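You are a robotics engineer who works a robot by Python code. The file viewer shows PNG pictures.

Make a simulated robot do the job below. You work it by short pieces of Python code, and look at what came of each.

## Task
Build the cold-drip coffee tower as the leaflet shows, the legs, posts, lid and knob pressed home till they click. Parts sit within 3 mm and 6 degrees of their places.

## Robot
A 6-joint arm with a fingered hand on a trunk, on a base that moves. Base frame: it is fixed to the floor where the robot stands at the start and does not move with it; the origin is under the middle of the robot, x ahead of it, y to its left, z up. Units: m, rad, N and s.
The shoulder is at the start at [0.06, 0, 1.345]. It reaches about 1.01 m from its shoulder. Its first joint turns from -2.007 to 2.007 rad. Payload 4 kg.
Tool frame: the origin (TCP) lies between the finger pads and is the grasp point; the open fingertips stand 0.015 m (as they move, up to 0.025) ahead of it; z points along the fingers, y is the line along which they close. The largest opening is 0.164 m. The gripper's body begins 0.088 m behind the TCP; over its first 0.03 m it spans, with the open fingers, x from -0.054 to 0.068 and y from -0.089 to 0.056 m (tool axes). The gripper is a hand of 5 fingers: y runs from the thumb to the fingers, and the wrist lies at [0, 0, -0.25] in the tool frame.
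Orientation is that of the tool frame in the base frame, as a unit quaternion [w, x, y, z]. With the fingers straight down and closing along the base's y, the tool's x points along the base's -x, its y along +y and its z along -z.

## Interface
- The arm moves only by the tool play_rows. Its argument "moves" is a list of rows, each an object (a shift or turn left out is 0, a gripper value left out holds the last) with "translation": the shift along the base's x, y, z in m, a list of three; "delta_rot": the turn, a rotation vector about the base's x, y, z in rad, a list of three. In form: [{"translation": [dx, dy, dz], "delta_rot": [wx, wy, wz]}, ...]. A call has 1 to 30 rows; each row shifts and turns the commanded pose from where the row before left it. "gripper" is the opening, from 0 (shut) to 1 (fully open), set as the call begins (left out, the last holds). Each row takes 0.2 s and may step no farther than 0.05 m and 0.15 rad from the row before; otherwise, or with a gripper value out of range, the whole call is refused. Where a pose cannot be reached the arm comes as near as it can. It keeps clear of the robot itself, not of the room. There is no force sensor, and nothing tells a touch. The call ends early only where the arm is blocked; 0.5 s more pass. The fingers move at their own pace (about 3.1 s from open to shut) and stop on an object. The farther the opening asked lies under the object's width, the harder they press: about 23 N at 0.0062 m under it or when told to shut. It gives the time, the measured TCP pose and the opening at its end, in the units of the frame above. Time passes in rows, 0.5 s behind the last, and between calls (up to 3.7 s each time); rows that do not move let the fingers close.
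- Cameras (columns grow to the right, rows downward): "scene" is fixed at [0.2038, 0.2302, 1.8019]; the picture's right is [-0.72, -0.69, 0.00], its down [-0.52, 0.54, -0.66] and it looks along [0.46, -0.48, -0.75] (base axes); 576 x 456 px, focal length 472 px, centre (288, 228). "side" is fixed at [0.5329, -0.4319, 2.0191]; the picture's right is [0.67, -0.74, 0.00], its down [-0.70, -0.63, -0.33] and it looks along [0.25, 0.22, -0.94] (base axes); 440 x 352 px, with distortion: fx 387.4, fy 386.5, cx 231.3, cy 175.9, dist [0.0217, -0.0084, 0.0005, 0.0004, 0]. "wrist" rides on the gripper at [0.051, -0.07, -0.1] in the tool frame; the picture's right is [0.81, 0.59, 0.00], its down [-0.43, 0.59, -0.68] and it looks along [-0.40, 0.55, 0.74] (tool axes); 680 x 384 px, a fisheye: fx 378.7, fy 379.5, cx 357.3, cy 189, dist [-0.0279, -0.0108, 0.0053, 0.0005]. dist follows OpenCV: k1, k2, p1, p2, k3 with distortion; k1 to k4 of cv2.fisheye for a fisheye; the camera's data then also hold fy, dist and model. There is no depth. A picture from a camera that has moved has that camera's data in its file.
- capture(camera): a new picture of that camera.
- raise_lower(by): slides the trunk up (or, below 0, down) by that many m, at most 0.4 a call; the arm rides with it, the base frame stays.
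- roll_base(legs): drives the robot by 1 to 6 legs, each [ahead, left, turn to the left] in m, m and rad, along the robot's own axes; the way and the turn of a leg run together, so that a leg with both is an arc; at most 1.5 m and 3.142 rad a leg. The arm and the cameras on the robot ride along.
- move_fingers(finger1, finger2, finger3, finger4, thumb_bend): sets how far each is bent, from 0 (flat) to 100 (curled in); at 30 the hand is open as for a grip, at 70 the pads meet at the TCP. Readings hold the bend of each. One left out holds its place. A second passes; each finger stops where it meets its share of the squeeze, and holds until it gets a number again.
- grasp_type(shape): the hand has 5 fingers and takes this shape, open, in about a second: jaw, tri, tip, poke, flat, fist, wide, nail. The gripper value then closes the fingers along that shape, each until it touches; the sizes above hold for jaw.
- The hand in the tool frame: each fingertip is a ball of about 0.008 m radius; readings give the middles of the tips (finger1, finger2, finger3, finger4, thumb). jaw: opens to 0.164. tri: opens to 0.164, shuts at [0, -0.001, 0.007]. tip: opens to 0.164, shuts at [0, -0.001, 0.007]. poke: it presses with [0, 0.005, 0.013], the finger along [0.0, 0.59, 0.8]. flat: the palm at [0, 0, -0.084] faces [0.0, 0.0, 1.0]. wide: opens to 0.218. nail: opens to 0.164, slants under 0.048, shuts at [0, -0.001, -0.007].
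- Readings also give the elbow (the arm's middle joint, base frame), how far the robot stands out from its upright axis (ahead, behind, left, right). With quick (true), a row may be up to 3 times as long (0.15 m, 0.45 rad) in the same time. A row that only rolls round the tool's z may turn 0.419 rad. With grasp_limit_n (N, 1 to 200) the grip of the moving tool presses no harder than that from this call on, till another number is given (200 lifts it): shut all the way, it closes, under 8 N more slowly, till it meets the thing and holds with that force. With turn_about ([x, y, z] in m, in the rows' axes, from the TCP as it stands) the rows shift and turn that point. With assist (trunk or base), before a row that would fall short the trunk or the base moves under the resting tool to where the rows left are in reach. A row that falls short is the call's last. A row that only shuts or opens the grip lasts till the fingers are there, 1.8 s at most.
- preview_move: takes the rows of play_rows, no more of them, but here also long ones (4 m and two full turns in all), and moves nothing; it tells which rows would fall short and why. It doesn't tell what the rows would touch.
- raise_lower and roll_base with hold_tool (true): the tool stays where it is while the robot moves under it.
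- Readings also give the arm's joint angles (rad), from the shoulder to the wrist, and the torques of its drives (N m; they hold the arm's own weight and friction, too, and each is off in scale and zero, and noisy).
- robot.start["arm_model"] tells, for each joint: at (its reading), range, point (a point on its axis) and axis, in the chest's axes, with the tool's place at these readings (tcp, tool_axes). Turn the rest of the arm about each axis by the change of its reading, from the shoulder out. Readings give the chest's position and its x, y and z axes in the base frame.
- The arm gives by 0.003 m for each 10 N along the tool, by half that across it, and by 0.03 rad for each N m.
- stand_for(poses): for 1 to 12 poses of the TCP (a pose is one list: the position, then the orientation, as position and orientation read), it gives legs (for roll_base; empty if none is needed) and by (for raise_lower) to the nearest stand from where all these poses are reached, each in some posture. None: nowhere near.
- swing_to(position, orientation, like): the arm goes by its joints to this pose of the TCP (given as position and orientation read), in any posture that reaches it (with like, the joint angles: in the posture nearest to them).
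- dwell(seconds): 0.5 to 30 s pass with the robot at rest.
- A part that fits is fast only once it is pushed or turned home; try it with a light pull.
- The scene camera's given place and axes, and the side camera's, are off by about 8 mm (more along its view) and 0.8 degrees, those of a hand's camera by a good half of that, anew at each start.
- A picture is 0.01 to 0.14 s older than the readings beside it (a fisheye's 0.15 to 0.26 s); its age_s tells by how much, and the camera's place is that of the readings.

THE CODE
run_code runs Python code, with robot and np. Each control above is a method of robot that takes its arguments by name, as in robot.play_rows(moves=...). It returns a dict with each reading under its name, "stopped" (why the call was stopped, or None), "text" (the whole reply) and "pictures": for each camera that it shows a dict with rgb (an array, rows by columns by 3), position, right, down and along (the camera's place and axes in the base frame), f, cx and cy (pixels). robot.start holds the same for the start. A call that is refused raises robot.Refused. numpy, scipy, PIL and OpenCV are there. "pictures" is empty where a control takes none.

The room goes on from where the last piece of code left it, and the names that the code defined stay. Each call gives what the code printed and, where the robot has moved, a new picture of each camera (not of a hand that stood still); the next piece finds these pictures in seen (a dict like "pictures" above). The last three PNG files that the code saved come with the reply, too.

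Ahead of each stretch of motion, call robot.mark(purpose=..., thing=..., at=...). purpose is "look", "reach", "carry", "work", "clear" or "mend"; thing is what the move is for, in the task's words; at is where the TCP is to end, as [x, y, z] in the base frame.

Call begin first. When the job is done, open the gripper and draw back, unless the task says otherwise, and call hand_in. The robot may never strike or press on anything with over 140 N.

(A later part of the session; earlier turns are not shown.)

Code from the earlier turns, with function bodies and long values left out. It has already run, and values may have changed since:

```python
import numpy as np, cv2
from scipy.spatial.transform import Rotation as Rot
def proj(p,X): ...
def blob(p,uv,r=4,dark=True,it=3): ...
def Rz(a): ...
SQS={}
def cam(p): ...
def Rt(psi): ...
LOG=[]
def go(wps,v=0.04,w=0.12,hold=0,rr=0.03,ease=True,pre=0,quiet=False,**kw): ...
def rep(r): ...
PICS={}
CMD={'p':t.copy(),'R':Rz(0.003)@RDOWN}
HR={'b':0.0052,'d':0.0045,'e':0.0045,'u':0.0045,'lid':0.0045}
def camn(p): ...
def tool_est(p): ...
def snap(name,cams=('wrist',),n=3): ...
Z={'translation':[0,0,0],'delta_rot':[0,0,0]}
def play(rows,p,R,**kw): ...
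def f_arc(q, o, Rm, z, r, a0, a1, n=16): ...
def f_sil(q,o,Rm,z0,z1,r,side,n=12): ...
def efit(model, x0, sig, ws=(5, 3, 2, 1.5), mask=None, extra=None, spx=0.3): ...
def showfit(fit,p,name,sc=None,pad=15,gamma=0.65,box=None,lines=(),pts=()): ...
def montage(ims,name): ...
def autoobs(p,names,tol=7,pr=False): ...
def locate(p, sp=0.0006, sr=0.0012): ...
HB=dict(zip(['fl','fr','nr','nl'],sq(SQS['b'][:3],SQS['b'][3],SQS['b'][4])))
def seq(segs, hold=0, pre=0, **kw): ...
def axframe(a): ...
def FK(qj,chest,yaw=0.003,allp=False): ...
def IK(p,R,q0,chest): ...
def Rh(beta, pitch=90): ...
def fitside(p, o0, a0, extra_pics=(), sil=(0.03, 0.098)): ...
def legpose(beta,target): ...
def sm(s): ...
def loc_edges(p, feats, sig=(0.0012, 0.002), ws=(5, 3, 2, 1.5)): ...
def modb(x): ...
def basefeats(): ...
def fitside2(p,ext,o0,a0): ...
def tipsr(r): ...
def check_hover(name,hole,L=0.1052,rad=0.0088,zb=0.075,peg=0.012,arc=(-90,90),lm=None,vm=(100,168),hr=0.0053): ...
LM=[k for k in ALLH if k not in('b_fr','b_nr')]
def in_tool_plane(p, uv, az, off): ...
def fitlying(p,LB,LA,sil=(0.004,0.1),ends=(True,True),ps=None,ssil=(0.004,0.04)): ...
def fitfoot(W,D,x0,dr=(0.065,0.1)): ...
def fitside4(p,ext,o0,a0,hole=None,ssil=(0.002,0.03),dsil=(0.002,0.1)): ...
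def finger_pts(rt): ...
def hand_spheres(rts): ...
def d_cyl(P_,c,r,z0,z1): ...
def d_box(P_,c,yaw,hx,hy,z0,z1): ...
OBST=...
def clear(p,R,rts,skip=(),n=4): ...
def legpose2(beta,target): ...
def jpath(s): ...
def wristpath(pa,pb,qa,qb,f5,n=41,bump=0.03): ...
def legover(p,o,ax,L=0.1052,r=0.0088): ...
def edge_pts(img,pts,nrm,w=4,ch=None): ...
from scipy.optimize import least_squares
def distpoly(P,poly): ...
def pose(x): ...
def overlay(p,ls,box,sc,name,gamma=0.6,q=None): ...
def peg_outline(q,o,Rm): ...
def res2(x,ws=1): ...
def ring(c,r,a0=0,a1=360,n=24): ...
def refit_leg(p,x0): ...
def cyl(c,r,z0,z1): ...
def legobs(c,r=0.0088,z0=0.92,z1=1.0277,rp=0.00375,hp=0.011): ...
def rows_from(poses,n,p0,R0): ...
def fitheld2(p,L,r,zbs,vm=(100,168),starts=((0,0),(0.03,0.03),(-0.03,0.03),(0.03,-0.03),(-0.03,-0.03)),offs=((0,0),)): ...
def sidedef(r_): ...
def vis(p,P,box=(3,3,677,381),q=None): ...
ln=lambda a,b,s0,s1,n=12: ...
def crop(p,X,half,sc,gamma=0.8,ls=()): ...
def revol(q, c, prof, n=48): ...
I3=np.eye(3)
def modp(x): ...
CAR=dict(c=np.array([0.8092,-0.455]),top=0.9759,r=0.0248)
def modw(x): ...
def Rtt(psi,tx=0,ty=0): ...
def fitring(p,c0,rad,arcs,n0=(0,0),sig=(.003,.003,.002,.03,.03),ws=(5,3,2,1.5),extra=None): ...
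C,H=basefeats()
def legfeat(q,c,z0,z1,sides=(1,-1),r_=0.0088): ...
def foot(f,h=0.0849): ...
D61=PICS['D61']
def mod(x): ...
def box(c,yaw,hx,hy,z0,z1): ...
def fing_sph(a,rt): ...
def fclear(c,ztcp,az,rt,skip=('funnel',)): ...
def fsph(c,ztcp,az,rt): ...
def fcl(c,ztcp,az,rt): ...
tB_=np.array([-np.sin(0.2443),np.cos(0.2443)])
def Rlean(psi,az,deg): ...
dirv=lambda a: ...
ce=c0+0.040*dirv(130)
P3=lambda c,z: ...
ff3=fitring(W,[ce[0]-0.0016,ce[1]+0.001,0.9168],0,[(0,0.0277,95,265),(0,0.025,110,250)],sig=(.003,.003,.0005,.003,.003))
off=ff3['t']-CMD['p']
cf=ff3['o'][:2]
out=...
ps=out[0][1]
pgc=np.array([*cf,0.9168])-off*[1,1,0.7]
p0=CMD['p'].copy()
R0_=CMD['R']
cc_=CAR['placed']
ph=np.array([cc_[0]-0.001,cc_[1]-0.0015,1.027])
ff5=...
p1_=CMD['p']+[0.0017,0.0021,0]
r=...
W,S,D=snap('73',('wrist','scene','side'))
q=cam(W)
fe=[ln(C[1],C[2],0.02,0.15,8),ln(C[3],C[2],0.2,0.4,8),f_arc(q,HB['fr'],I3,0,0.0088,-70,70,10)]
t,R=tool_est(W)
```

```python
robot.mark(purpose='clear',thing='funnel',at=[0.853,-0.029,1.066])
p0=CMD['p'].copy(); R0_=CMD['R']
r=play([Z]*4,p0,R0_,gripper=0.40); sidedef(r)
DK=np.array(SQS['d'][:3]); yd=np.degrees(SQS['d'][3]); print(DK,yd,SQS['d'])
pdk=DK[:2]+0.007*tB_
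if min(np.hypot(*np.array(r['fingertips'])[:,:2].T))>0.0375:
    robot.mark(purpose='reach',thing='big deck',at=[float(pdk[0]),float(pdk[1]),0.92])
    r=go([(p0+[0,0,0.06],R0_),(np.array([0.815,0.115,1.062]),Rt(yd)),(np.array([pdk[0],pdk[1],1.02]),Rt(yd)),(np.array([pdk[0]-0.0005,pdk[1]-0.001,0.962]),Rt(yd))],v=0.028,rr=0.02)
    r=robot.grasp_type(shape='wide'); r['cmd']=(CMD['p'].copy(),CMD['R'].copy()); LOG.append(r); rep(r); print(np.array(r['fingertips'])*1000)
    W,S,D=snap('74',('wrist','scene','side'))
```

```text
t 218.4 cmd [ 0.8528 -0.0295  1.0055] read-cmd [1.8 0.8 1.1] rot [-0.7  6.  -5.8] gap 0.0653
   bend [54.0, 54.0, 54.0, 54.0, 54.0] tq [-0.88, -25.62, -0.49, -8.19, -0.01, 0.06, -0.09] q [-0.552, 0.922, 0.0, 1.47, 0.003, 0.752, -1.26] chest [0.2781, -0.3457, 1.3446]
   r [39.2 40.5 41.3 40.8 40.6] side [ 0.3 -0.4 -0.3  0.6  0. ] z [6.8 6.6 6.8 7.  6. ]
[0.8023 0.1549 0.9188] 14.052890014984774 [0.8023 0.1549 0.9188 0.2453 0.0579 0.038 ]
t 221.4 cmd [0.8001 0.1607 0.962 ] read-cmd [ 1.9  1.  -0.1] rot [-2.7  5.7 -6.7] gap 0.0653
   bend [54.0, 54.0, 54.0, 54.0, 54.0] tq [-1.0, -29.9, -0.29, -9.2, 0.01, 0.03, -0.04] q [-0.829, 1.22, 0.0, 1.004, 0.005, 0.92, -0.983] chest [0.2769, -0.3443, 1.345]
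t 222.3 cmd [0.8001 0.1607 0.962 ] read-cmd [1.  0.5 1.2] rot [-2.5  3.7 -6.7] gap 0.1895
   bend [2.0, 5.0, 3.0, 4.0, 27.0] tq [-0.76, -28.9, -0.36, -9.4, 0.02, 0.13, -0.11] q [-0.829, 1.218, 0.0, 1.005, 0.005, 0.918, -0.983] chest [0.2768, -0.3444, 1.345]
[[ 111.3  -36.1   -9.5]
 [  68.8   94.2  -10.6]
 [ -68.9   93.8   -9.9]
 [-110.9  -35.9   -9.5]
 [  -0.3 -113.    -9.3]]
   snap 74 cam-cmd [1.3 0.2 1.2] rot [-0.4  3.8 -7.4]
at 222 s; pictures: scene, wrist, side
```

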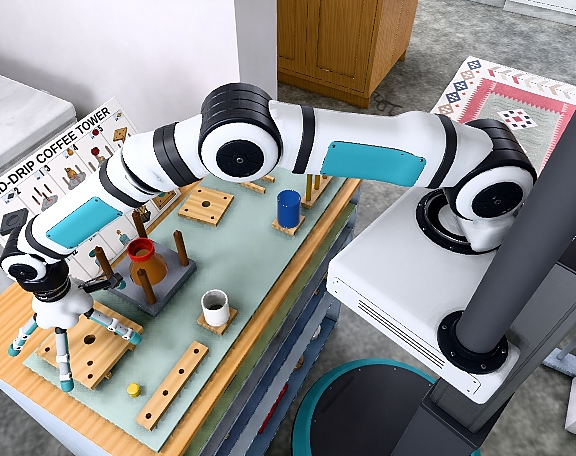

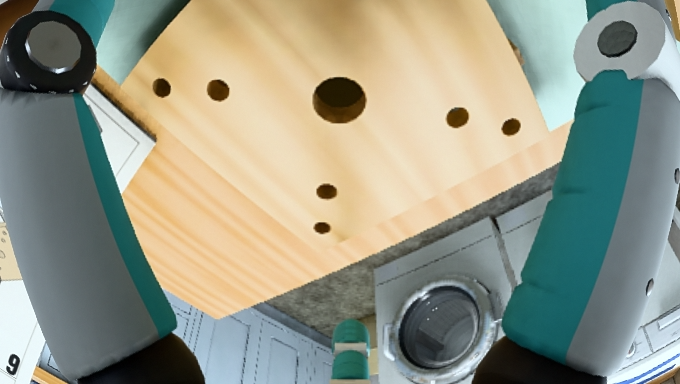

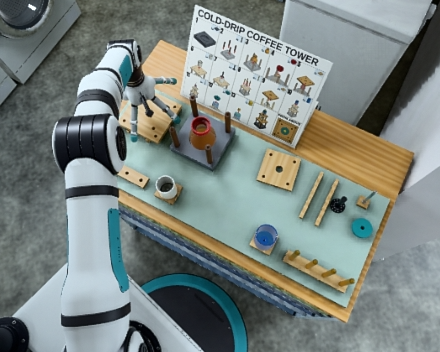

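```python
autoobs(W,[k for k in LM if k[0] in 'de']); locate(W); t,R=tool_est(W); off=t-CMD['p']; print('tool-cmd',off*1000,Rot.from_matrix(R@CMD['R'].T).as_rotvec())
ls=sum([legover(S,HB[k],np.array([0,0,1.]))[1] for k in HB],[])+[ring([0.8523,-0.0292,1.0076],0.028,n=48)]
lsd=sum([legover(D,HB[k],np.array([0,0,1.]))[1] for k in HB],[])+[ring([0.8523,-0.0292,1.0076],0.028,n=48)]
montage([crop(S,[0.8523,-0.0292,0.985],58,7,ls=ls),crop(D,[0.8523,-0.0292,0.98],40,10,ls=lsd)],'a.png')
pgk=np.array([*(DK[:2]+0.0085*tB_),0.9195]); Rk=Rz(0.0055)@Rt(yd)
r=go([(pgk-off+[0,0,0.02],Rk),(pgk-off,Rk)],v=0.011,rr=0.004)
r=play([Z]*8,CMD['p'],CMD['R'],gripper=0,grasp_limit_n=18); sidedef(r)
W,S=snap('75',('wrist','scene'))
```

```text
obs W74 {'d_fl': [-0.2, 0.2], 'd_nl': [0.5, -0.2], 'e_fl': [-0.2, -0.0], 'e_fr': [-0.2, -0.0], 'e_nl': [0.2, -0.2]}
  locate W74 [-0.   -0.01  0.38 -0.04 -0.02 -0.16] rms 0.12 []
tool-cmd [1.2075 0.5789 0.9315] [-0.0012  0.0039 -0.0072]
t 223.8 cmd [0.7991 0.1626 0.9186] read-cmd [-0.6  1.   0. ] rot [-4.7  5.5 -2.1] gap 0.2178
   bend [0.0, 0.0, 0.0, 0.0, 0.0] tq [-0.88, -29.21, -0.27, -8.77, -0.02, -0.02, -0.11] q [-0.833, 1.318, 0.0, 0.934, 0.005, 0.894, -0.988] chest [0.2768, -0.3443, 1.345]
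t 228.1 cmd [0.7991 0.1626 0.9186] read-cmd [ 1.2  2.1 -0.1] rot [-5.   7.4 -2.1] gap 0.1591
   bend [34.0, 32.0, 32.0, 32.0, 31.0] tq [0.13, -27.54, -0.35, -8.28, -0.17, 0.36, -0.1] q [-0.833, 1.318, 0.0, 0.934, 0.005, 0.895, -0.99] chest [0.2766, -0.3442, 1.345]
   r [81.4 86.6 86.6 85.5 89.7] side [ 1.   2.7 -2.2  0.6 -0.1] z [7.1 7.6 6.5 6.9 6.1]
   snap 75 cam-cmd [0.3 0.9 1.1] rot [-1.1  7.9 -3.5]
at 228 s; pictures: scene, wrist, side, a.png
```

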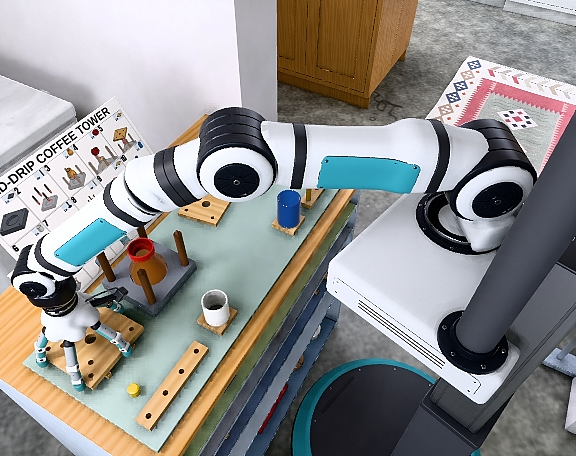

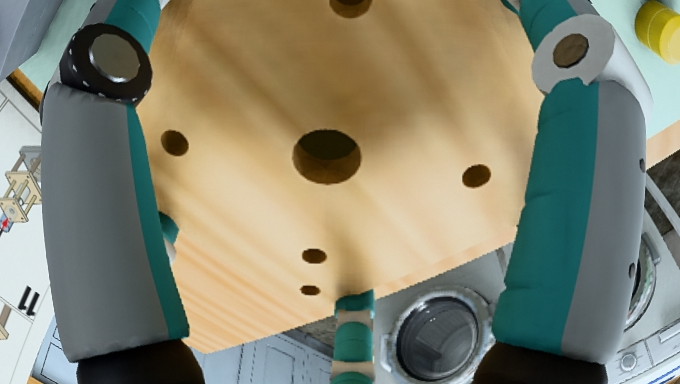

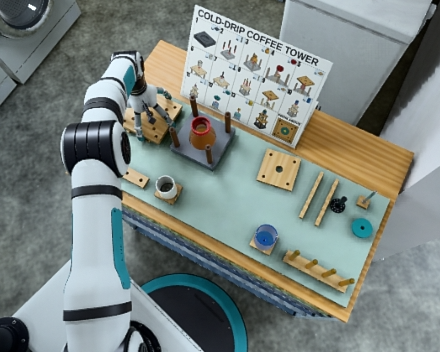

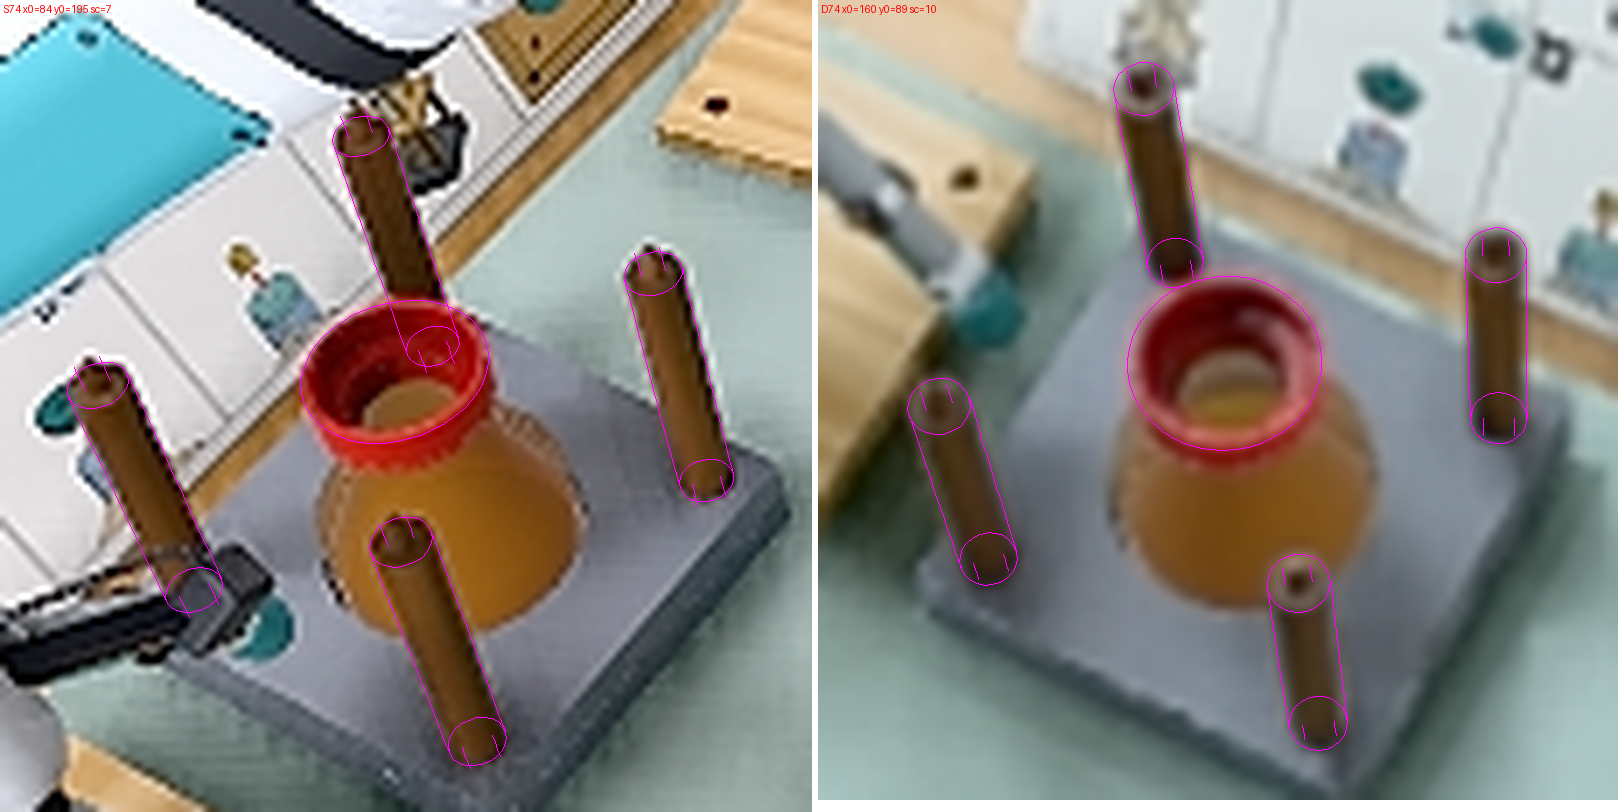

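```python
def platepts(o,Rm,holes):  # holes: list of (x,y,r)
    return [o+(np.array([hx,hy,0])+r_*np.stack([np.cos(a),np.sin(a),0*a],1))@Rm.T for hx,hy,r_ in holes for a in [np.linspace(0,2*np.pi,25)[:-1]]]
def fitplate(p,o0,R0,holes,ws=(6,4,2,1.5),sig=(.003,.003,.003,.02,.02,.02),q=None,pr=True):
    q=q or camn(p)
    def mod(x): return [(p,q,P_) for P_ in platepts(x[:3],Rot.from_rotvec(x[3:6]).as_matrix()@R0,holes)]
    f=efit(mod,list(o0)+[0,0,0],list(sig),ws=ws); f['o']=f['x'][:3]; f['Rm']=Rot.from_rotvec(f['x'][3:6]).as_matrix()@R0; f['ax']=f['Rm'][:,2]; f['t'],f['R']=tool_est(p)
    f['ot']=f['R'].T@(f['o']-f['t']); f['Rt']=f['R'].T@f['Rm']
    if pr: print('plate',np.round(f['o'],4),'yaw %.2f'%np.degrees(np.arctan2(f['Rm'][1,0],f['Rm'][0,0])),'tilt',np.round(np.degrees(f['ax'][:2]),2),'rms %.2f'%f['rms'],f['mean'],'in tool',np.round(f['ot']*1000,2))
    return f
print(HR)
ho,hi=0.0579,0.038
HOLES=[(ho,ho,HR['d']),(hi,hi,HR['e']),(hi,-hi,HR['e']),(-hi,hi,HR['e']),(0,0,0.0105)]
f75=fitplate(W,DK,Rz(SQS['d'][3]),HOLES); showfit(f75,W,'a.png',sc=3)
robot.mark(purpose='carry',thing='big deck',at=[0.8503,-0.021,1.04])
p0=CMD['p'].copy()
r=go([(p0+[0,0,0.014],CMD['R'])],v=0.005,hold=2); sidedef(r)
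W,S=snap('76',('wrist','scene')); t,R=tool_est(W)
f76=fitplate(W,t+R@f75['ot'],R@f75['Rt'],HOLES); print(np.degrees(Rot.from_matrix(f76['Rt']@f75['Rt'].T).as_rotvec()))
```

```text
{'b': 0.0053, 'd': 0.0045, 'e': 0.005, 'u': 0.0045, 'lid': 0.0045}
plate [0.8013 0.1538 0.919 ] yaw 13.33 tilt [-1.03  0.65] rms 0.48 [0.26, 0.47, 0.55, 0.45, 0.55] in tool [  1.1  -10.35   0.06]
t 229.4 cmd [0.7991 0.1626 0.9326] read-cmd [ 1.2  1.2 -0.2] rot [-2.7  5.7 -2.1] gap 0.1592
   bend [34.0, 32.0, 32.0, 32.0, 31.0] tq [-0.83, -30.85, -0.26, -9.8, -0.04, 0.18, -0.08] q [-0.833, 1.283, 0.0, 0.963, 0.005, 0.899, -0.99] chest [0.277, -0.3442, 1.345]
   r [82.3 86.6 86.6 85.5 90.3] side [-0.1  1.2 -2.2  0.6  0.4] z [7.1 6.7 6.5 6.9 6.3]
   snap 76 cam-cmd [0.1 1.  1.5] rot [ 0.2  5.9 -2.2]
plate [0.8014 0.1535 0.9327] yaw 13.15 tilt [-1.73  0.99] rms 0.48 [0.48, 0.51, 0.37, 0.56, 0.29] in tool [  0.81 -10.26   0.55]
[ 0.5651 -0.4701  0.2302]
at 229 s; pictures: scene, wrist, side, a.png
```

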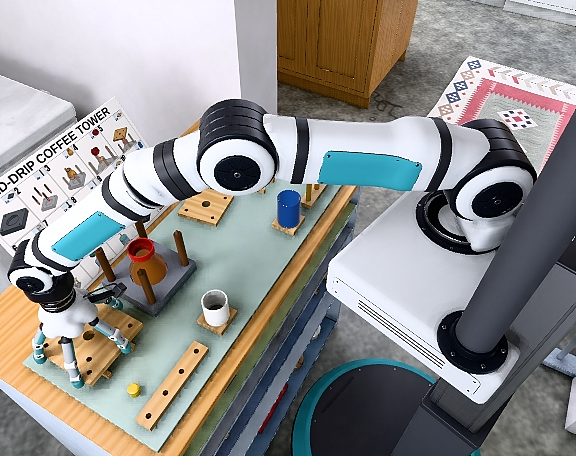

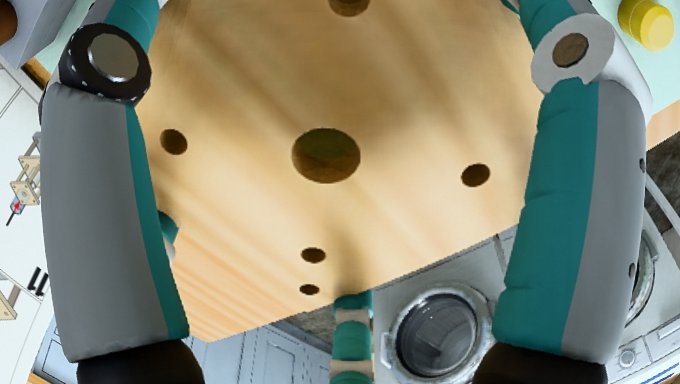

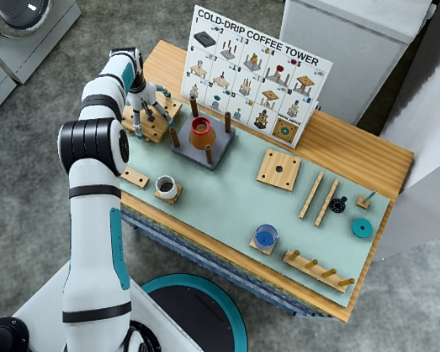

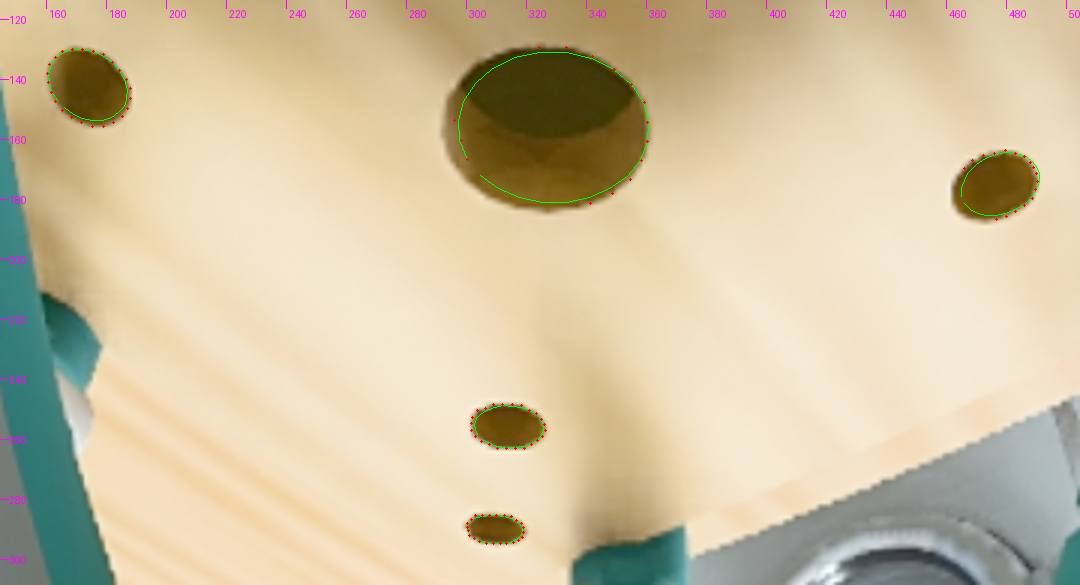

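```python
def fitplate2(p,o0,R0,hxy,r0,grp,ws=(6,4,2,1.5),q=None,fixr=False,part=None):
    q=q or camn(p); n=len(r0); H_,W_=p['rgb'].shape[:2]
    def feats(x):
        Rm=Rot.from_rotvec(x[3:6]).as_matrix()@R0
        F=platepts(x[:3],Rm,[(a,b,x[6+g]) for (a,b),g in zip(hxy,grp)])
        return F
    keep=[]
    for P_ in feats(np.array(list(o0)+[0,0,0]+list(r0))):
        uv=proj(q,P_); keep.append((uv[:,1]>4)&(uv[:,1]<H_-4)&(uv[:,0]>4)&(uv[:,0]<W_-4))
    def mod(x):
        out=[]
        for P_,k in zip(feats(x),keep):
            if k.all(): out.append((p,q,P_))
            elif k.sum()>=5:
                i0=np.where(k&~np.roll(k,1))[0][0]; out.append((p,q,np.roll(P_,-i0,axis=0)[:k.sum()]))
        return out
    f=efit(mod,list(o0)+[0,0,0]+list(r0),[.003,.003,.003,.02,.02,.02]+[0.00003 if fixr else 0.0006]*n,ws=ws); f['o']=f['x'][:3]; f['Rm']=Rot.from_rotvec(f['x'][3:6]).as_matrix()@R0; f['ax']=f['Rm'][:,2]; f['t'],f['R']=tool_est(p)
    f['ot']=f['R'].T@(f['o']-f['t']); f['Rt']=f['R'].T@f['Rm']; f['yaw']=np.degrees(np.arctan2(f['Rm'][1,0],f['Rm'][0,0]))
    print('plate',np.round(f['o'],4),'yaw %.2f'%f['yaw'],'tilt',np.round(np.degrees(f['ax'][:2]),2),'r',np.round(f['x'][6:]*1000,2),'rms %.2f'%f['rms'],f['mean'],'in tool',np.round(f['ot']*1000,2),'sd',np.round(f['sd'][:6]*1000,2))
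    return f
HXY=[(ho,ho),(hi,hi),(hi,-hi),(-hi,hi),(-hi,-hi),(0,0)]; GRP=[0,1,1,1,1,2]; R0s=[0.0047,0.0053,0.0113]
W74,W75,W76=PICS['W74'],PICS['W75'],PICS['W76']
f74=fitplate2(W74,DK,Rz(SQS['d'][3]),[(ho,ho),(ho,-ho),(-ho,ho),(hi,hi),(hi,-hi),(-hi,hi),(0,0)],R0s,[0,0,0,1,1,1,2])
f75=fitplate2(W75,DK+[0,-0.001,0],Rz(SQS['d'][3]),HXY,R0s,GRP)
t,R=tool_est(W76); f76=fitplate2(W76,t+R@f75['ot'],R@f75['Rt'],HXY,R0s,GRP); showfit(f76,W76,'a.png',sc=3)
print(np.degrees(Rot.from_matrix(f76['Rt']@f75['Rt'].T).as_rotvec()))
```

```text
plate [0.8023 0.1549 0.9188] yaw 14.07 tilt [-0.04  0.01] r [ 4.83  5.36 11.48] rms 0.16 [-0.07, 0.0, 0.05, -0.03, 0.03, 0.0, 0.03] in tool [ 0.37 -6.44 44.11] sd [0.04 0.04 0.06 1.07 1.17 0.72]
plate [0.8026 0.1543 0.9183] yaw 14.08 tilt [-0.07  0.06] r [ 4.75  5.46 11.53] rms 0.17 [-0.02, -0.15, -0.01, -0.03, 0.15, 0.02] in tool [ -0.25 -10.21   0.81] sd [0.03 0.04 0.06 0.83 0.97 0.6 ]
plate [0.8026 0.1534 0.9323] yaw 14.12 tilt [-0.11  0.02] r [ 4.83  5.45 11.6 ] rms 0.19 [0.02, -0.25, -0.01, 0.05, 0.14, 0.06] in tool [ -0.32 -10.73   0.95] sd [0.04 0.04 0.06 0.86 1.01 0.65]
[0.0434 0.0824 0.0028]
at 229 s; pictures: a.png
```

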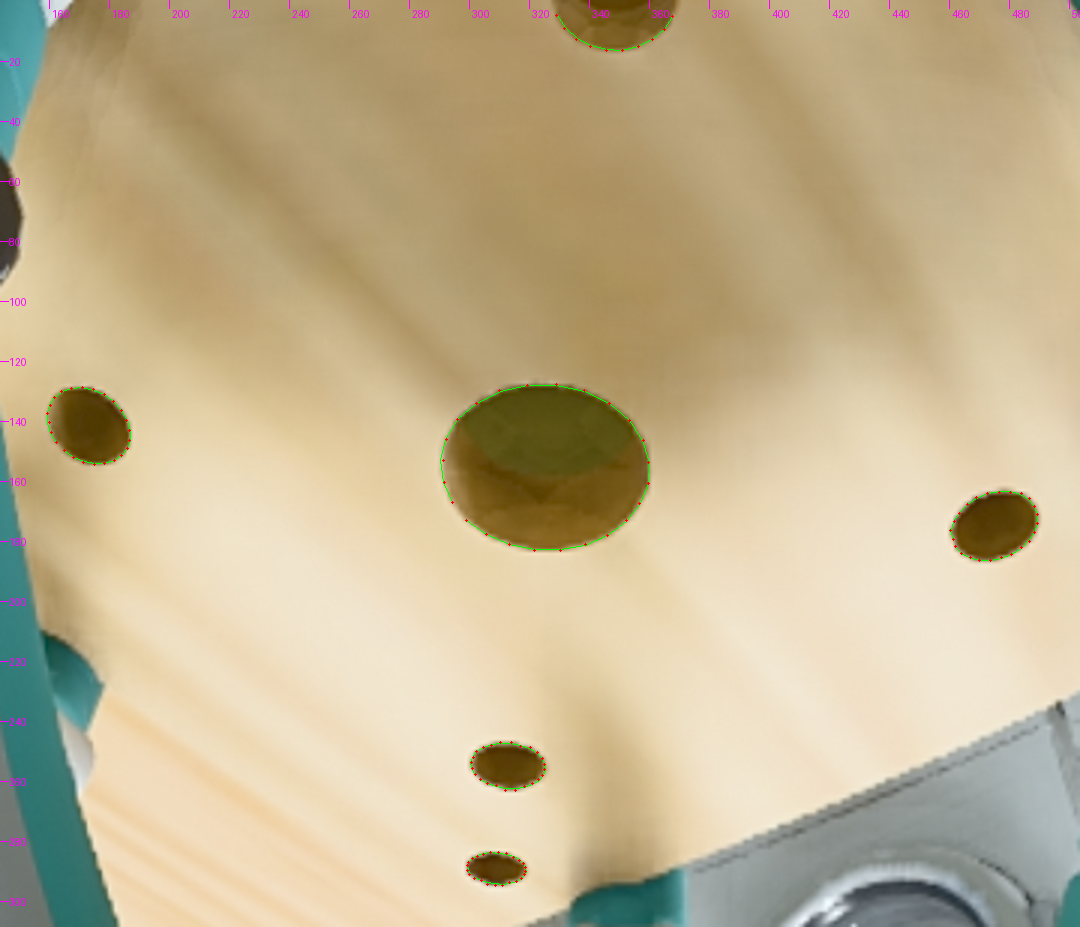

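```python
HR['d']=0.0048; HR['e']=0.0054
yb=SQS['b'][3]; cb=np.array(SQS['b'][:3])
def pose_for(f,target,yaw,off=None,rerr=None):
    # command pose that puts the held plate level at target with this yaw
    Rtool=Rz(yaw)@f['Rt'].T; pt=np.array(target)-Rtool@f['ot']
    off=f['t']-CMD['p'] if off is None else off; E=f['R']@CMD['R'].T if rerr is None else Rot.from_rotvec(rerr).as_matrix()
    return pt-off,E.T@Rtool
pk,Rk2=pose_for(f76,[cb[0],cb[1],1.056],yb,off=np.array([0.0008,0.0012,0.0006]),rerr=[-0.0008,0.0045,-0.0045]); print(pk)
p0=CMD['p'].copy()
r=go([(np.array([p0[0],p0[1],1.062]),CMD['R']),(pk+[-0.002,0.008,0.016],Rk2),(pk,Rk2)],v=0.022,hold=2,rr=0.012); sidedef(r)
W,S,D=snap('77',('wrist','scene','side')); t,R=tool_est(W)
f77=fitplate2(W,t+R@f76['ot'],R@f76['Rt'],HXY,[0.0048,0.0054,0.0115],GRP); print('tool-cmd',(t-CMD['p'])*1000,'read-cmd',(np.array(r['position'])-CMD['p'])*1000)
def deck_lines(o,Rm,h=0.075,th=0.012,ho=0.0579,hi=0.038):
    cs=np.array([[h,h,0],[h,-h,0],[-h,-h,0],[-h,h,0],[h,h,0]]); ls=[o+cs@Rm.T,o+(cs-[0,0,th])@Rm.T]
    return ls+platepts(o,Rm,[(a*ho,b*ho,0.0048) for a in (1,-1) for b in (1,-1)]+[(a*hi,b*hi,0.0054) for a in (1,-1) for b in (1,-1) if hi]+[(0,0,0.0115)])
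ls=deck_lines(f77['o'],f77['Rm'])
montage([crop(S,[0.8523,-0.0292,1.03],60,7,ls=ls),crop(D,[0.8523,-0.0292,1.03],46,9,ls=ls)],'a.png')
```

```text
[ 0.8486 -0.0201  1.0564]
t 233.1 cmd [ 0.8486 -0.0201  1.0564] read-cmd [ 0.7  1.8 -1.1] rot [-3.   2.4  0.7] gap 0.1592
   bend [34.0, 32.0, 32.0, 32.0, 31.0] tq [-0.88, -26.9, -0.29, -8.81, -0.13, 0.13, -0.02] q [-0.569, 0.831, 0.0, 1.487, 0.003, 0.827, -1.253] chest [0.2782, -0.3453, 1.3455]
   r [82.3 86.6 86.6 85.5 90.3] side [-0.1  1.2 -2.2  0.6  0.4] z [7.1 6.7 6.5 6.9 6.3]
   snap 77 cam-cmd [0.  1.3 0. ] rot [ 0.2  1.6 -1.5]
plate [ 0.8518 -0.029   1.0549] yaw 14.12 tilt [-0.16 -0.04] r [ 4.89  5.45 11.54] rms 0.19 [0.05, -0.1, -0.1, 0.11, 0.23, 0.02] in tool [ -0.16 -10.79   0.9 ] sd [0.04 0.04 0.06 0.82 1.02 0.59]
tool-cmd [ 0.3554  1.5456 -0.523 ] read-cmd [ 0.6644  1.7916 -1.0631]
at 233 s; pictures: scene, wrist, side, a.png
```

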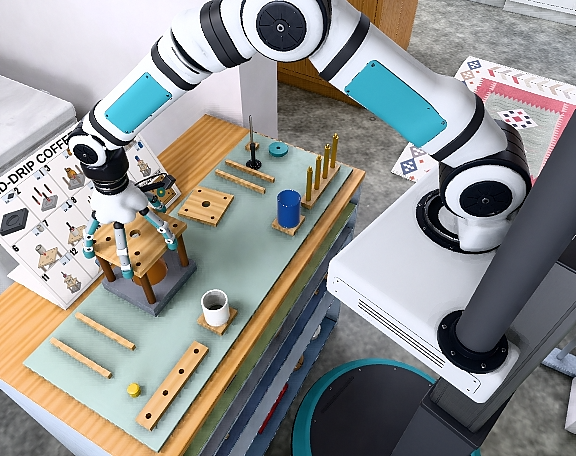

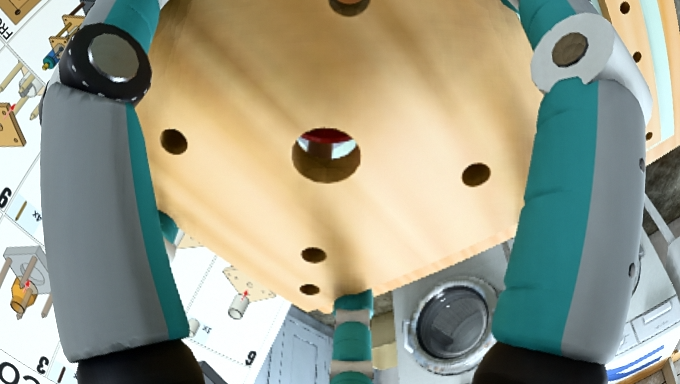

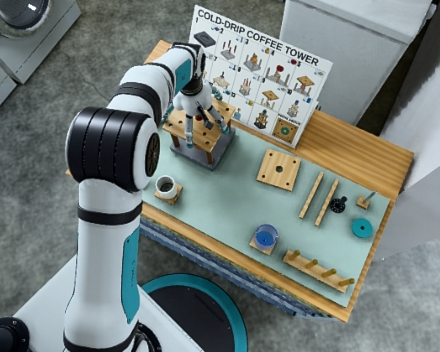

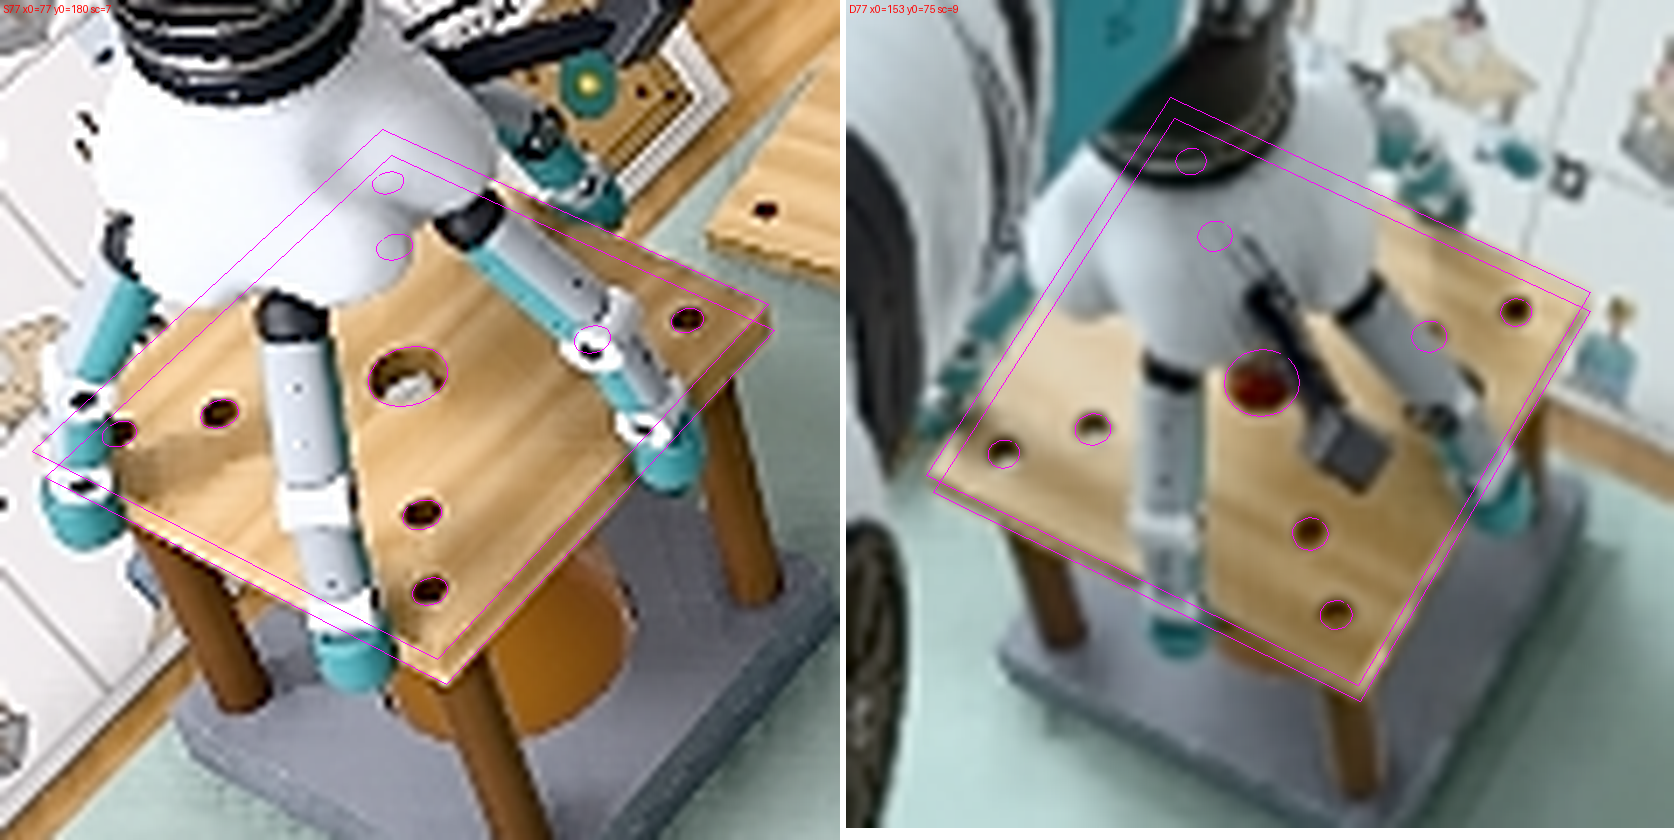

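```python
def holefit_fixed(obs,o0,Rm0,dz_sig=0.001):
    # obs: (picture, hx, hy, radius)
    L=[]
    for pp,hx,hy,r_ in obs:
        qq=cam(pp); X=o0+Rm0@np.array([hx,hy,0]); u0=proj(qq,X)[0]; rp=np.linalg.norm(proj(qq,ring(X,r_))-u0,axis=1).max()
        u=blob(pp,u0,rp+1.5,it=4); L.append((qq,hx,hy,u)); print('  ',pp['name'],hx,hy,np.round(u-u0,2),end=';')
    def res(x):
        Rm=Rz(x[3])@Rm0; return np.concatenate([(proj(qq,o0+x[:3]+Rm@np.array([hx,hy,0]))[0]-u)/0.15 for qq,hx,hy,u in L]+[[x[2]/dz_sig]])
    s=least_squares(res,np.zeros(4),x_scale=0.001,loss='soft_l1'); print('\n shift mm',np.round(s.x[:3]*1000,2),'yaw deg %.2f'%np.degrees(s.x[3]),'rms px %.2f'%(np.sqrt((s.fun[:-1]**2).mean())*0.15)); return s.x
x=holefit_fixed([(S,-ho,-ho,0.0048),(S,hi,hi,0.0054),(S,-hi,hi,0.0054),(S,-ho,ho,0.0048),(D,ho,-ho,0.0048),(D,-hi,-hi,0.0054),(D,-ho,-ho,0.0048),(D,-ho,ho,0.0048)],f77['o'],f77['Rm'])
print('deck - tower',(f77['o']+x[:3]-cb)*1000,'yaw',f77['yaw']+np.degrees(x[3]),np.degrees(yb))
# where the same cameras put the legs' tops
S74,D74=PICS['S74'],PICS['D74']; qs,qd=cam(S74),cam(D74)
for k in HB:
    def mod(x,k=k):
        o=np.array([x[0],x[1],0.9225]); return [(S74,qs,f_sil(qs,o,I3,0.07,0.1,x[2],s,6)) for s in (1,-1)]+[(D74,qd,f_sil(qd,o,I3,0.07,0.1,x[2],s,6)) for s in (1,-1)]
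    try:
        fk=efit(mod,[HB[k][0],HB[k][1],0.0088],[.003,.003,.0005],ws=(2,1.5)); print(k,np.round((fk['x'][:2]-HB[k][:2])*1000,2),np.round(fk['x'][2]*1000,2),'rms %.2f'%fk['rms'])
    except Exception as e: print(k,e)
```

```text
S77 -0.0579 -0.0579 [ 0.01 -0.16];   S77 0.038 0.038 [0.03 0.09];   S77 -0.038 0.038 [-0.03 -0.23];   S77 -0.0579 0.0579 [-0.39 -0.01];   D77 0.0579 -0.0579 [-0.2  -0.23];   D77 -0.038 -0.038 [-0.01 -0.4 ];   D77 -0.0579 -0.0579 [-0.13 -0.22];   D77 -0.0579 0.0579 [-0.54 -0.86];
 shift mm [-0.25  0.42  0.9 ] yaw deg 0.05 rms px 0.24
deck - tower [ -0.7834   0.6802 133.3009] yaw 14.175030614665985 13.826747630585905
fl [-0.52 -0.2 ] 8.69 rms 0.09
fr [-0.16 -0.02] 8.38 rms 0.05
nr [-0.75  0.07] 8.43 rms 0.15
nl [-0.89  0.11] 8.6 rms 0.11
at 233 s; pictures: none, as the robot has not moved
```

```python
p1_=CMD['p']+[0.0003,-0.00045,0]; R1_=Rz(np.radians(-0.3))@CMD['R']
r=go([(p1_+[0,0,-0.002],R1_),(p1_+[0,0,-0.011],R1_)],v=0.0022,ease=False,rr=0.001,hold=1); sidedef(r)
print('dz',(r['position'][2]-CMD['p'][2])*1000)
if r['position'][2]-CMD['p'][2]<0.0016 and r['joint torques'][1]<-25.8:
    r=go([(p1_+[0,0,-0.0165],R1_)],v=0.0018,ease=False,hold=2); sidedef(r)
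W,S,D=snap('78',('wrist','scene','side')); t,R=tool_est(W)
f78=fitplate2(W,t+R@f77['ot'],R@f77['Rt'],HXY,[0.0048,0.0054,0.0115],GRP)
ls=deck_lines(np.array([cb[0],cb[1],1.0397]),Rz(yb))
montage([crop(S,[0.8523,-0.0292,1.03],60,7,ls=ls),crop(D,[0.8523,-0.0292,1.03],46,9,ls=ls)],'a.png')
```

```text
t 235.0 cmd [ 0.8489 -0.0205  1.0454] read-cmd [1.1 3.  0.6] rot [-3.3  4.4 -2.2] gap 0.1592
   bend [34.0, 32.0, 32.0, 32.0, 31.0] tq [-0.73, -26.15, -0.28, -9.75, -0.06, 0.2, -0.08] q [-0.569, 0.85, 0.0, 1.484, 0.003, 0.813, -1.244] chest [0.2782, -0.3454, 1.3455]
   r [82.3 86.6 86.6 85.5 90.3] side [-0.1  1.2 -2.2  0.6  0.4] z [7.1 6.7 6.5 6.9 6.3]
dz 0.6369291131715915
t 236.7 cmd [ 0.8489 -0.0205  1.0399] read-cmd [1.  1.1 2.8] rot [-5.   2.2 -4.2] gap 0.1592
   bend [33.0, 32.0, 32.0, 32.0, 31.0] tq [-0.88, -22.79, -0.25, -7.99, -0.07, -0.41, -0.12] q [-0.567, 0.859, 0.0, 1.48, 0.003, 0.81, -1.244] chest [0.2762, -0.3469, 1.3445]
   r [82.9 86.6 86.6 85.5 90.3] side [-0.6  1.2 -2.2  0.6  0.4] z [7.6 6.7 6.5 6.9 6.3]
   snap 78 cam-cmd [0.5 1.4 2.5] rot [-3.5  3.2 -3.8]
plate [ 0.8523 -0.0296  1.0418] yaw 13.67 tilt [-0.11  0.03] r [ 4.88  5.45 11.56] rms 0.15 [-0.03, -0.06, -0.03, 0.04, 0.09, 0.03] in tool [ -0.09 -10.72   0.79] sd [0.03 0.04 0.06 0.83 0.97 0.64]
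at 237 s; pictures: scene, wrist, side, a.png
```

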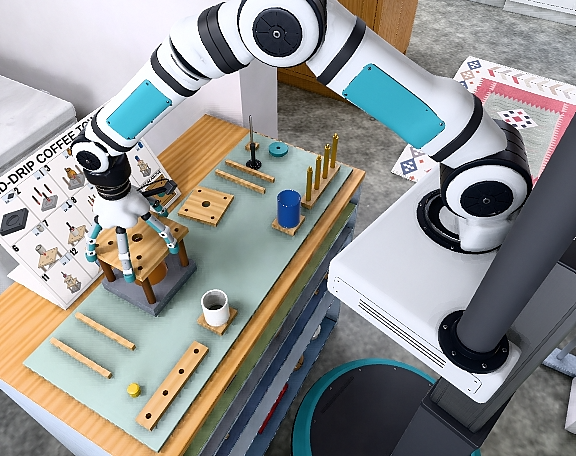

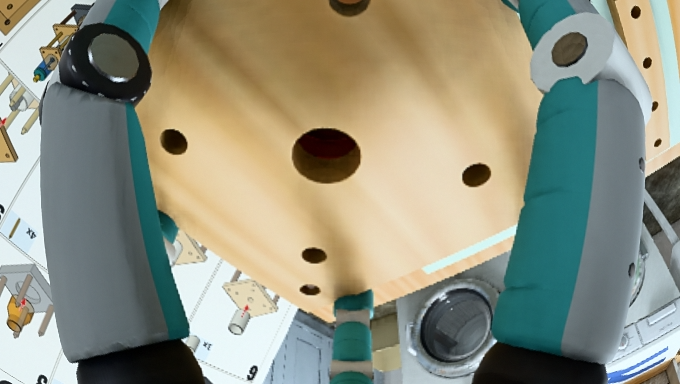

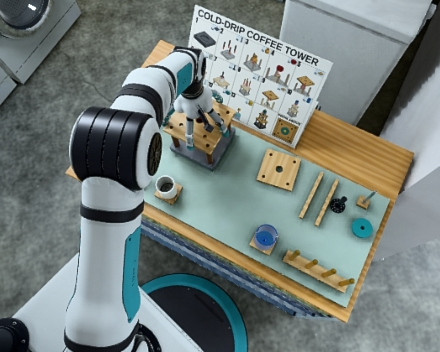

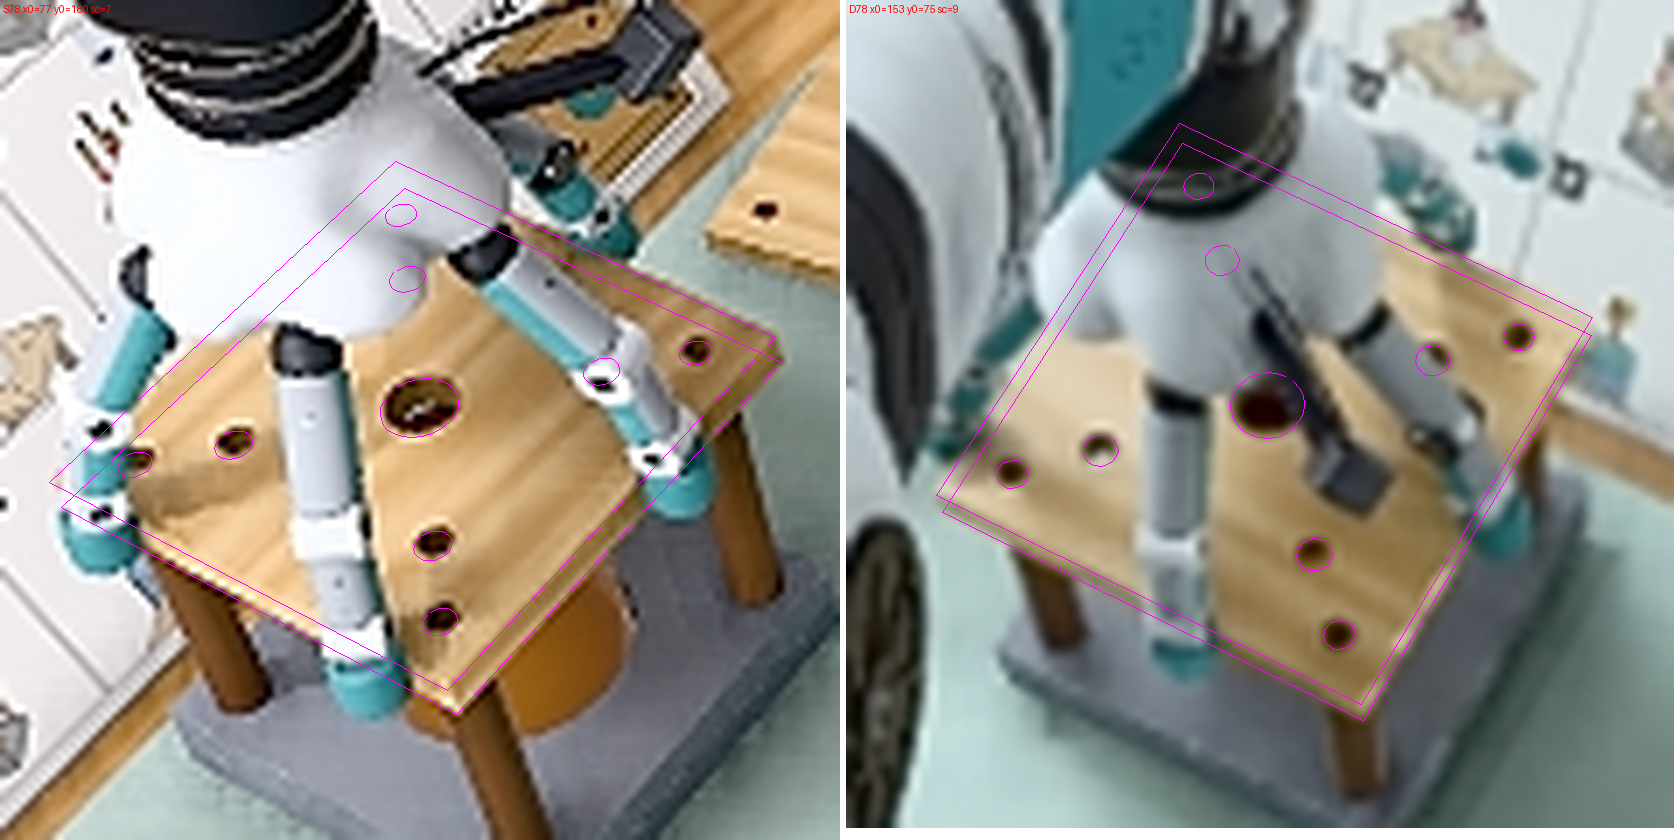

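```python
DT=dict(c=np.array([0.8523,-0.0294]),z=1.0416,yaw=np.radians(13.7))
OBST.pop('deck'); OBST.pop('funnel'); LM[:]=[k for k in LM if k[0]=='u']
OBST['deck']=box(DT['c'],DT['yaw'],0.075,0.075,1.0277,1.042)
robot.mark(purpose='clear',thing='big deck',at=[0.849,-0.02,1.08])
p0=CMD['p'].copy(); R0_=CMD['R']
r=play([{'translation':[0,0,0.0015]}]+[Z]*3,p0+[0,0,0.0015],R0_,gripper=0.84); sidedef(r)
if min(np.hypot(*np.array(r['fingertips'])[:,:2].T))>0.094:
    r=go([(p0+[0,0,0.036],R0_)],v=0.014,hold=1); W=snap('79',('wrist',))
    robot.mark(purpose='reach',thing='cup',at=[0.6619,-0.0655,0.9565])
    pu=np.array([0.6619-0.0006,-0.0655-0.001,0.992])
    r=go([(p0+[-0.02,-0.005,0.046],Rt(14)),(pu+[0.008,0.002,0.09],Rt(14)),(pu+[0,0,0.03],Rt(14)),(pu,Rt(14))],v=0.024,hold=2,rr=0.02,gripper=0.296); sidedef(r)
    W,S,D=snap('80',('wrist','scene','side'))
```

```text
t 238.0 cmd [ 0.8489 -0.0205  1.0414] read-cmd [0.8 0.7 1. ] rot [-5.   2.2 -2.2] gap 0.1781
   bend [23.0, 23.0, 23.0, 23.0, 20.0] tq [-0.81, -25.23, -0.46, -8.66, 0.0, 0.1, -0.05] q [-0.567, 0.855, 0.0, 1.485, 0.003, 0.806, -1.244] chest [0.2774, -0.3451, 1.3449]
   r [ 98.9  99.3  99.8  98.9 100.9] side [ 0.1  0.2 -1.2  0.5  0. ] z [ 2.2  0.6  1.2  1.2 -0.4]
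t 239.2 cmd [ 0.8489 -0.0205  1.0759] read-cmd [0.3 0.7 0.3] rot [-5.   2.2 -4.2] gap 0.1828
   bend [23.0, 23.0, 23.0, 23.0, 10.0] tq [-1.01, -24.27, -0.39, -9.01, -0.07, 0.19, -0.02] q [-0.567, 0.794, 0.0, 1.496, 0.003, 0.857, -1.244] chest [0.2773, -0.3452, 1.3449]
   snap 79 cam-cmd [-1.6  0.9  1.4] rot [-1.2  5.7 -4. ]
t 242.4 cmd [ 0.6613 -0.0665  0.992 ] read-cmd [0.9 0.  0.2] rot [-4.7  5.5 -3.8] gap 0.0633
   bend [54.0, 54.0, 54.0, 54.0, 55.0] tq [-0.09, -19.23, -0.25, -5.12, 0.09, 0.04, -0.1] q [-0.709, 0.646, 0.0, 2.11, 0.009, 0.391, -1.108] chest [0.2765, -0.3464, 1.3451]
   r [40.  39.1 41.  39.6 39.8] side [ 0.2 -0.  -0.5 -0.1  0. ] z [6.7 6.8 6.9 6.9 7.3]
   snap 80 cam-cmd [0.7 0.5 1.1] rot [-0.3  5.4 -4.8]
at 242 s; pictures: scene, wrist, side
```

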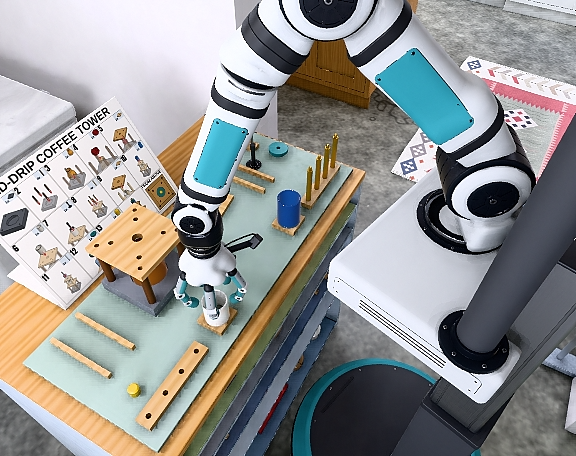

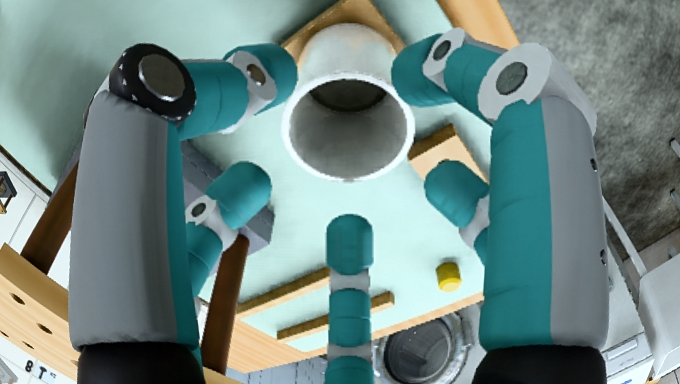

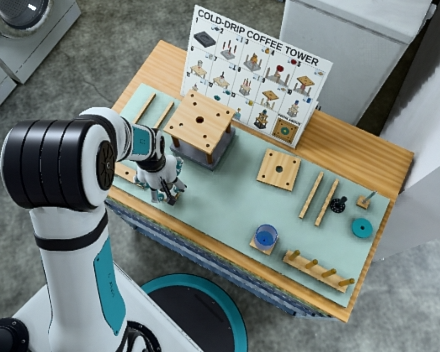

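```python
W79=PICS['W79']
f79=fitplate2(W79,[0.8523,-0.0294,1.0416],Rz(DT['yaw']),[(ho,ho),(hi,hi),(hi,-hi),(-hi,hi),(0,0)],[0.0048,0.0054,0.0115],[0,1,1,1,2])
o_=np.array([0.8523,-0.0294,1.0416])
x=holefit_fixed([(pp,a*h_,b*h_,r_) for pp in (S,D) for a in (1,-1) for b in (1,-1) for h_,r_ in ((hi,0.0054),)]+[(pp,a*ho,b*ho,0.0048) for pp in (D,) for a in (1,-1) for b in (1,-1)],o_,Rz(DT['yaw']),dz_sig=0.003)
print(o_+x[:3],np.degrees(DT['yaw']+x[3]))
q=cam(W); t,R=tool_est(W); S61=PICS['S61']; qs=cam(S61); qd=cam(D61)
def mod(x):
    o=x[:3]; return [(W,q,f_arc(q,o,I3,0,x[3],100,260,24)),(W,q,f_arc(q,o,I3,0,x[4],0,345,36)),(W,q,f_arc(q,np.array([x[0],x[1],0.9045]),I3,0,x[3],-50,50,14),0.6),(S61,qs,f_arc(qs,o,I3,0,x[4],0,340,20),0.6),(D61,qd,f_arc(qd,o,I3,0,x[4],0,340,20),0.6)]
fu=efit(mod,[0.6619,-0.0655,0.9644,0.027,0.0235],[.003,.003,.003,.001,.001],ws=(5,3,2,1.5)); print(fu['x'],fu['rms'],fu['mean'],'tool-cmd',(t-CMD['p'])*1000)
montage([showfit(fu,W,None,sc=5),showfit(fu,S61,None,sc=9),showfit(fu,D61,None,sc=9)],'a.png')
```

```text
plate [ 0.8513 -0.0294  1.0436] yaw 13.63 tilt [0.08 0.11] r [ 4.85  5.38 11.51] rms 0.12 [-0.02, 0.04, -0.06, -0.01, 0.03] in tool [ -0.95 -10.14  33.14] sd [0.04 0.05 0.09 1.27 1.5  0.84]
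   S80 0.038 0.038 [0.41 0.02];   S80 0.038 -0.038 [0.49 0.08];   S80 -0.038 0.038 [0.44 0.  ];   S80 -0.038 -0.038 [0.41 0.04];   D80 0.038 0.038 [0.06 0.18];   D80 0.038 -0.038 [-0.06 -0.02];   D80 -0.038 0.038 [-0.2  -0.28];   D80 -0.038 -0.038 [-0.09  0.06];   D80 0.0579 0.0579 [0.07 0.18];   D80 0.0579 -0.0579 [-0.02  0.22];   D80 -0.0579 0.0579 [0.01 0.13];   D80 -0.0579 -0.0579 [-0.    0.26];
 shift mm [-0.59 -0.46  0.1 ] yaw deg -0.09 rms px 0.13
[ 0.8517 -0.0299  1.0417] 13.606908096003298
[ 0.6616 -0.066   0.9647  0.0269  0.0239] 0.24479850153383118 [-0.02, 0.02, 0.13, -0.07, -0.53] tool-cmd [0.7933 0.2538 0.6504]
at 242 s; pictures: a.png
```

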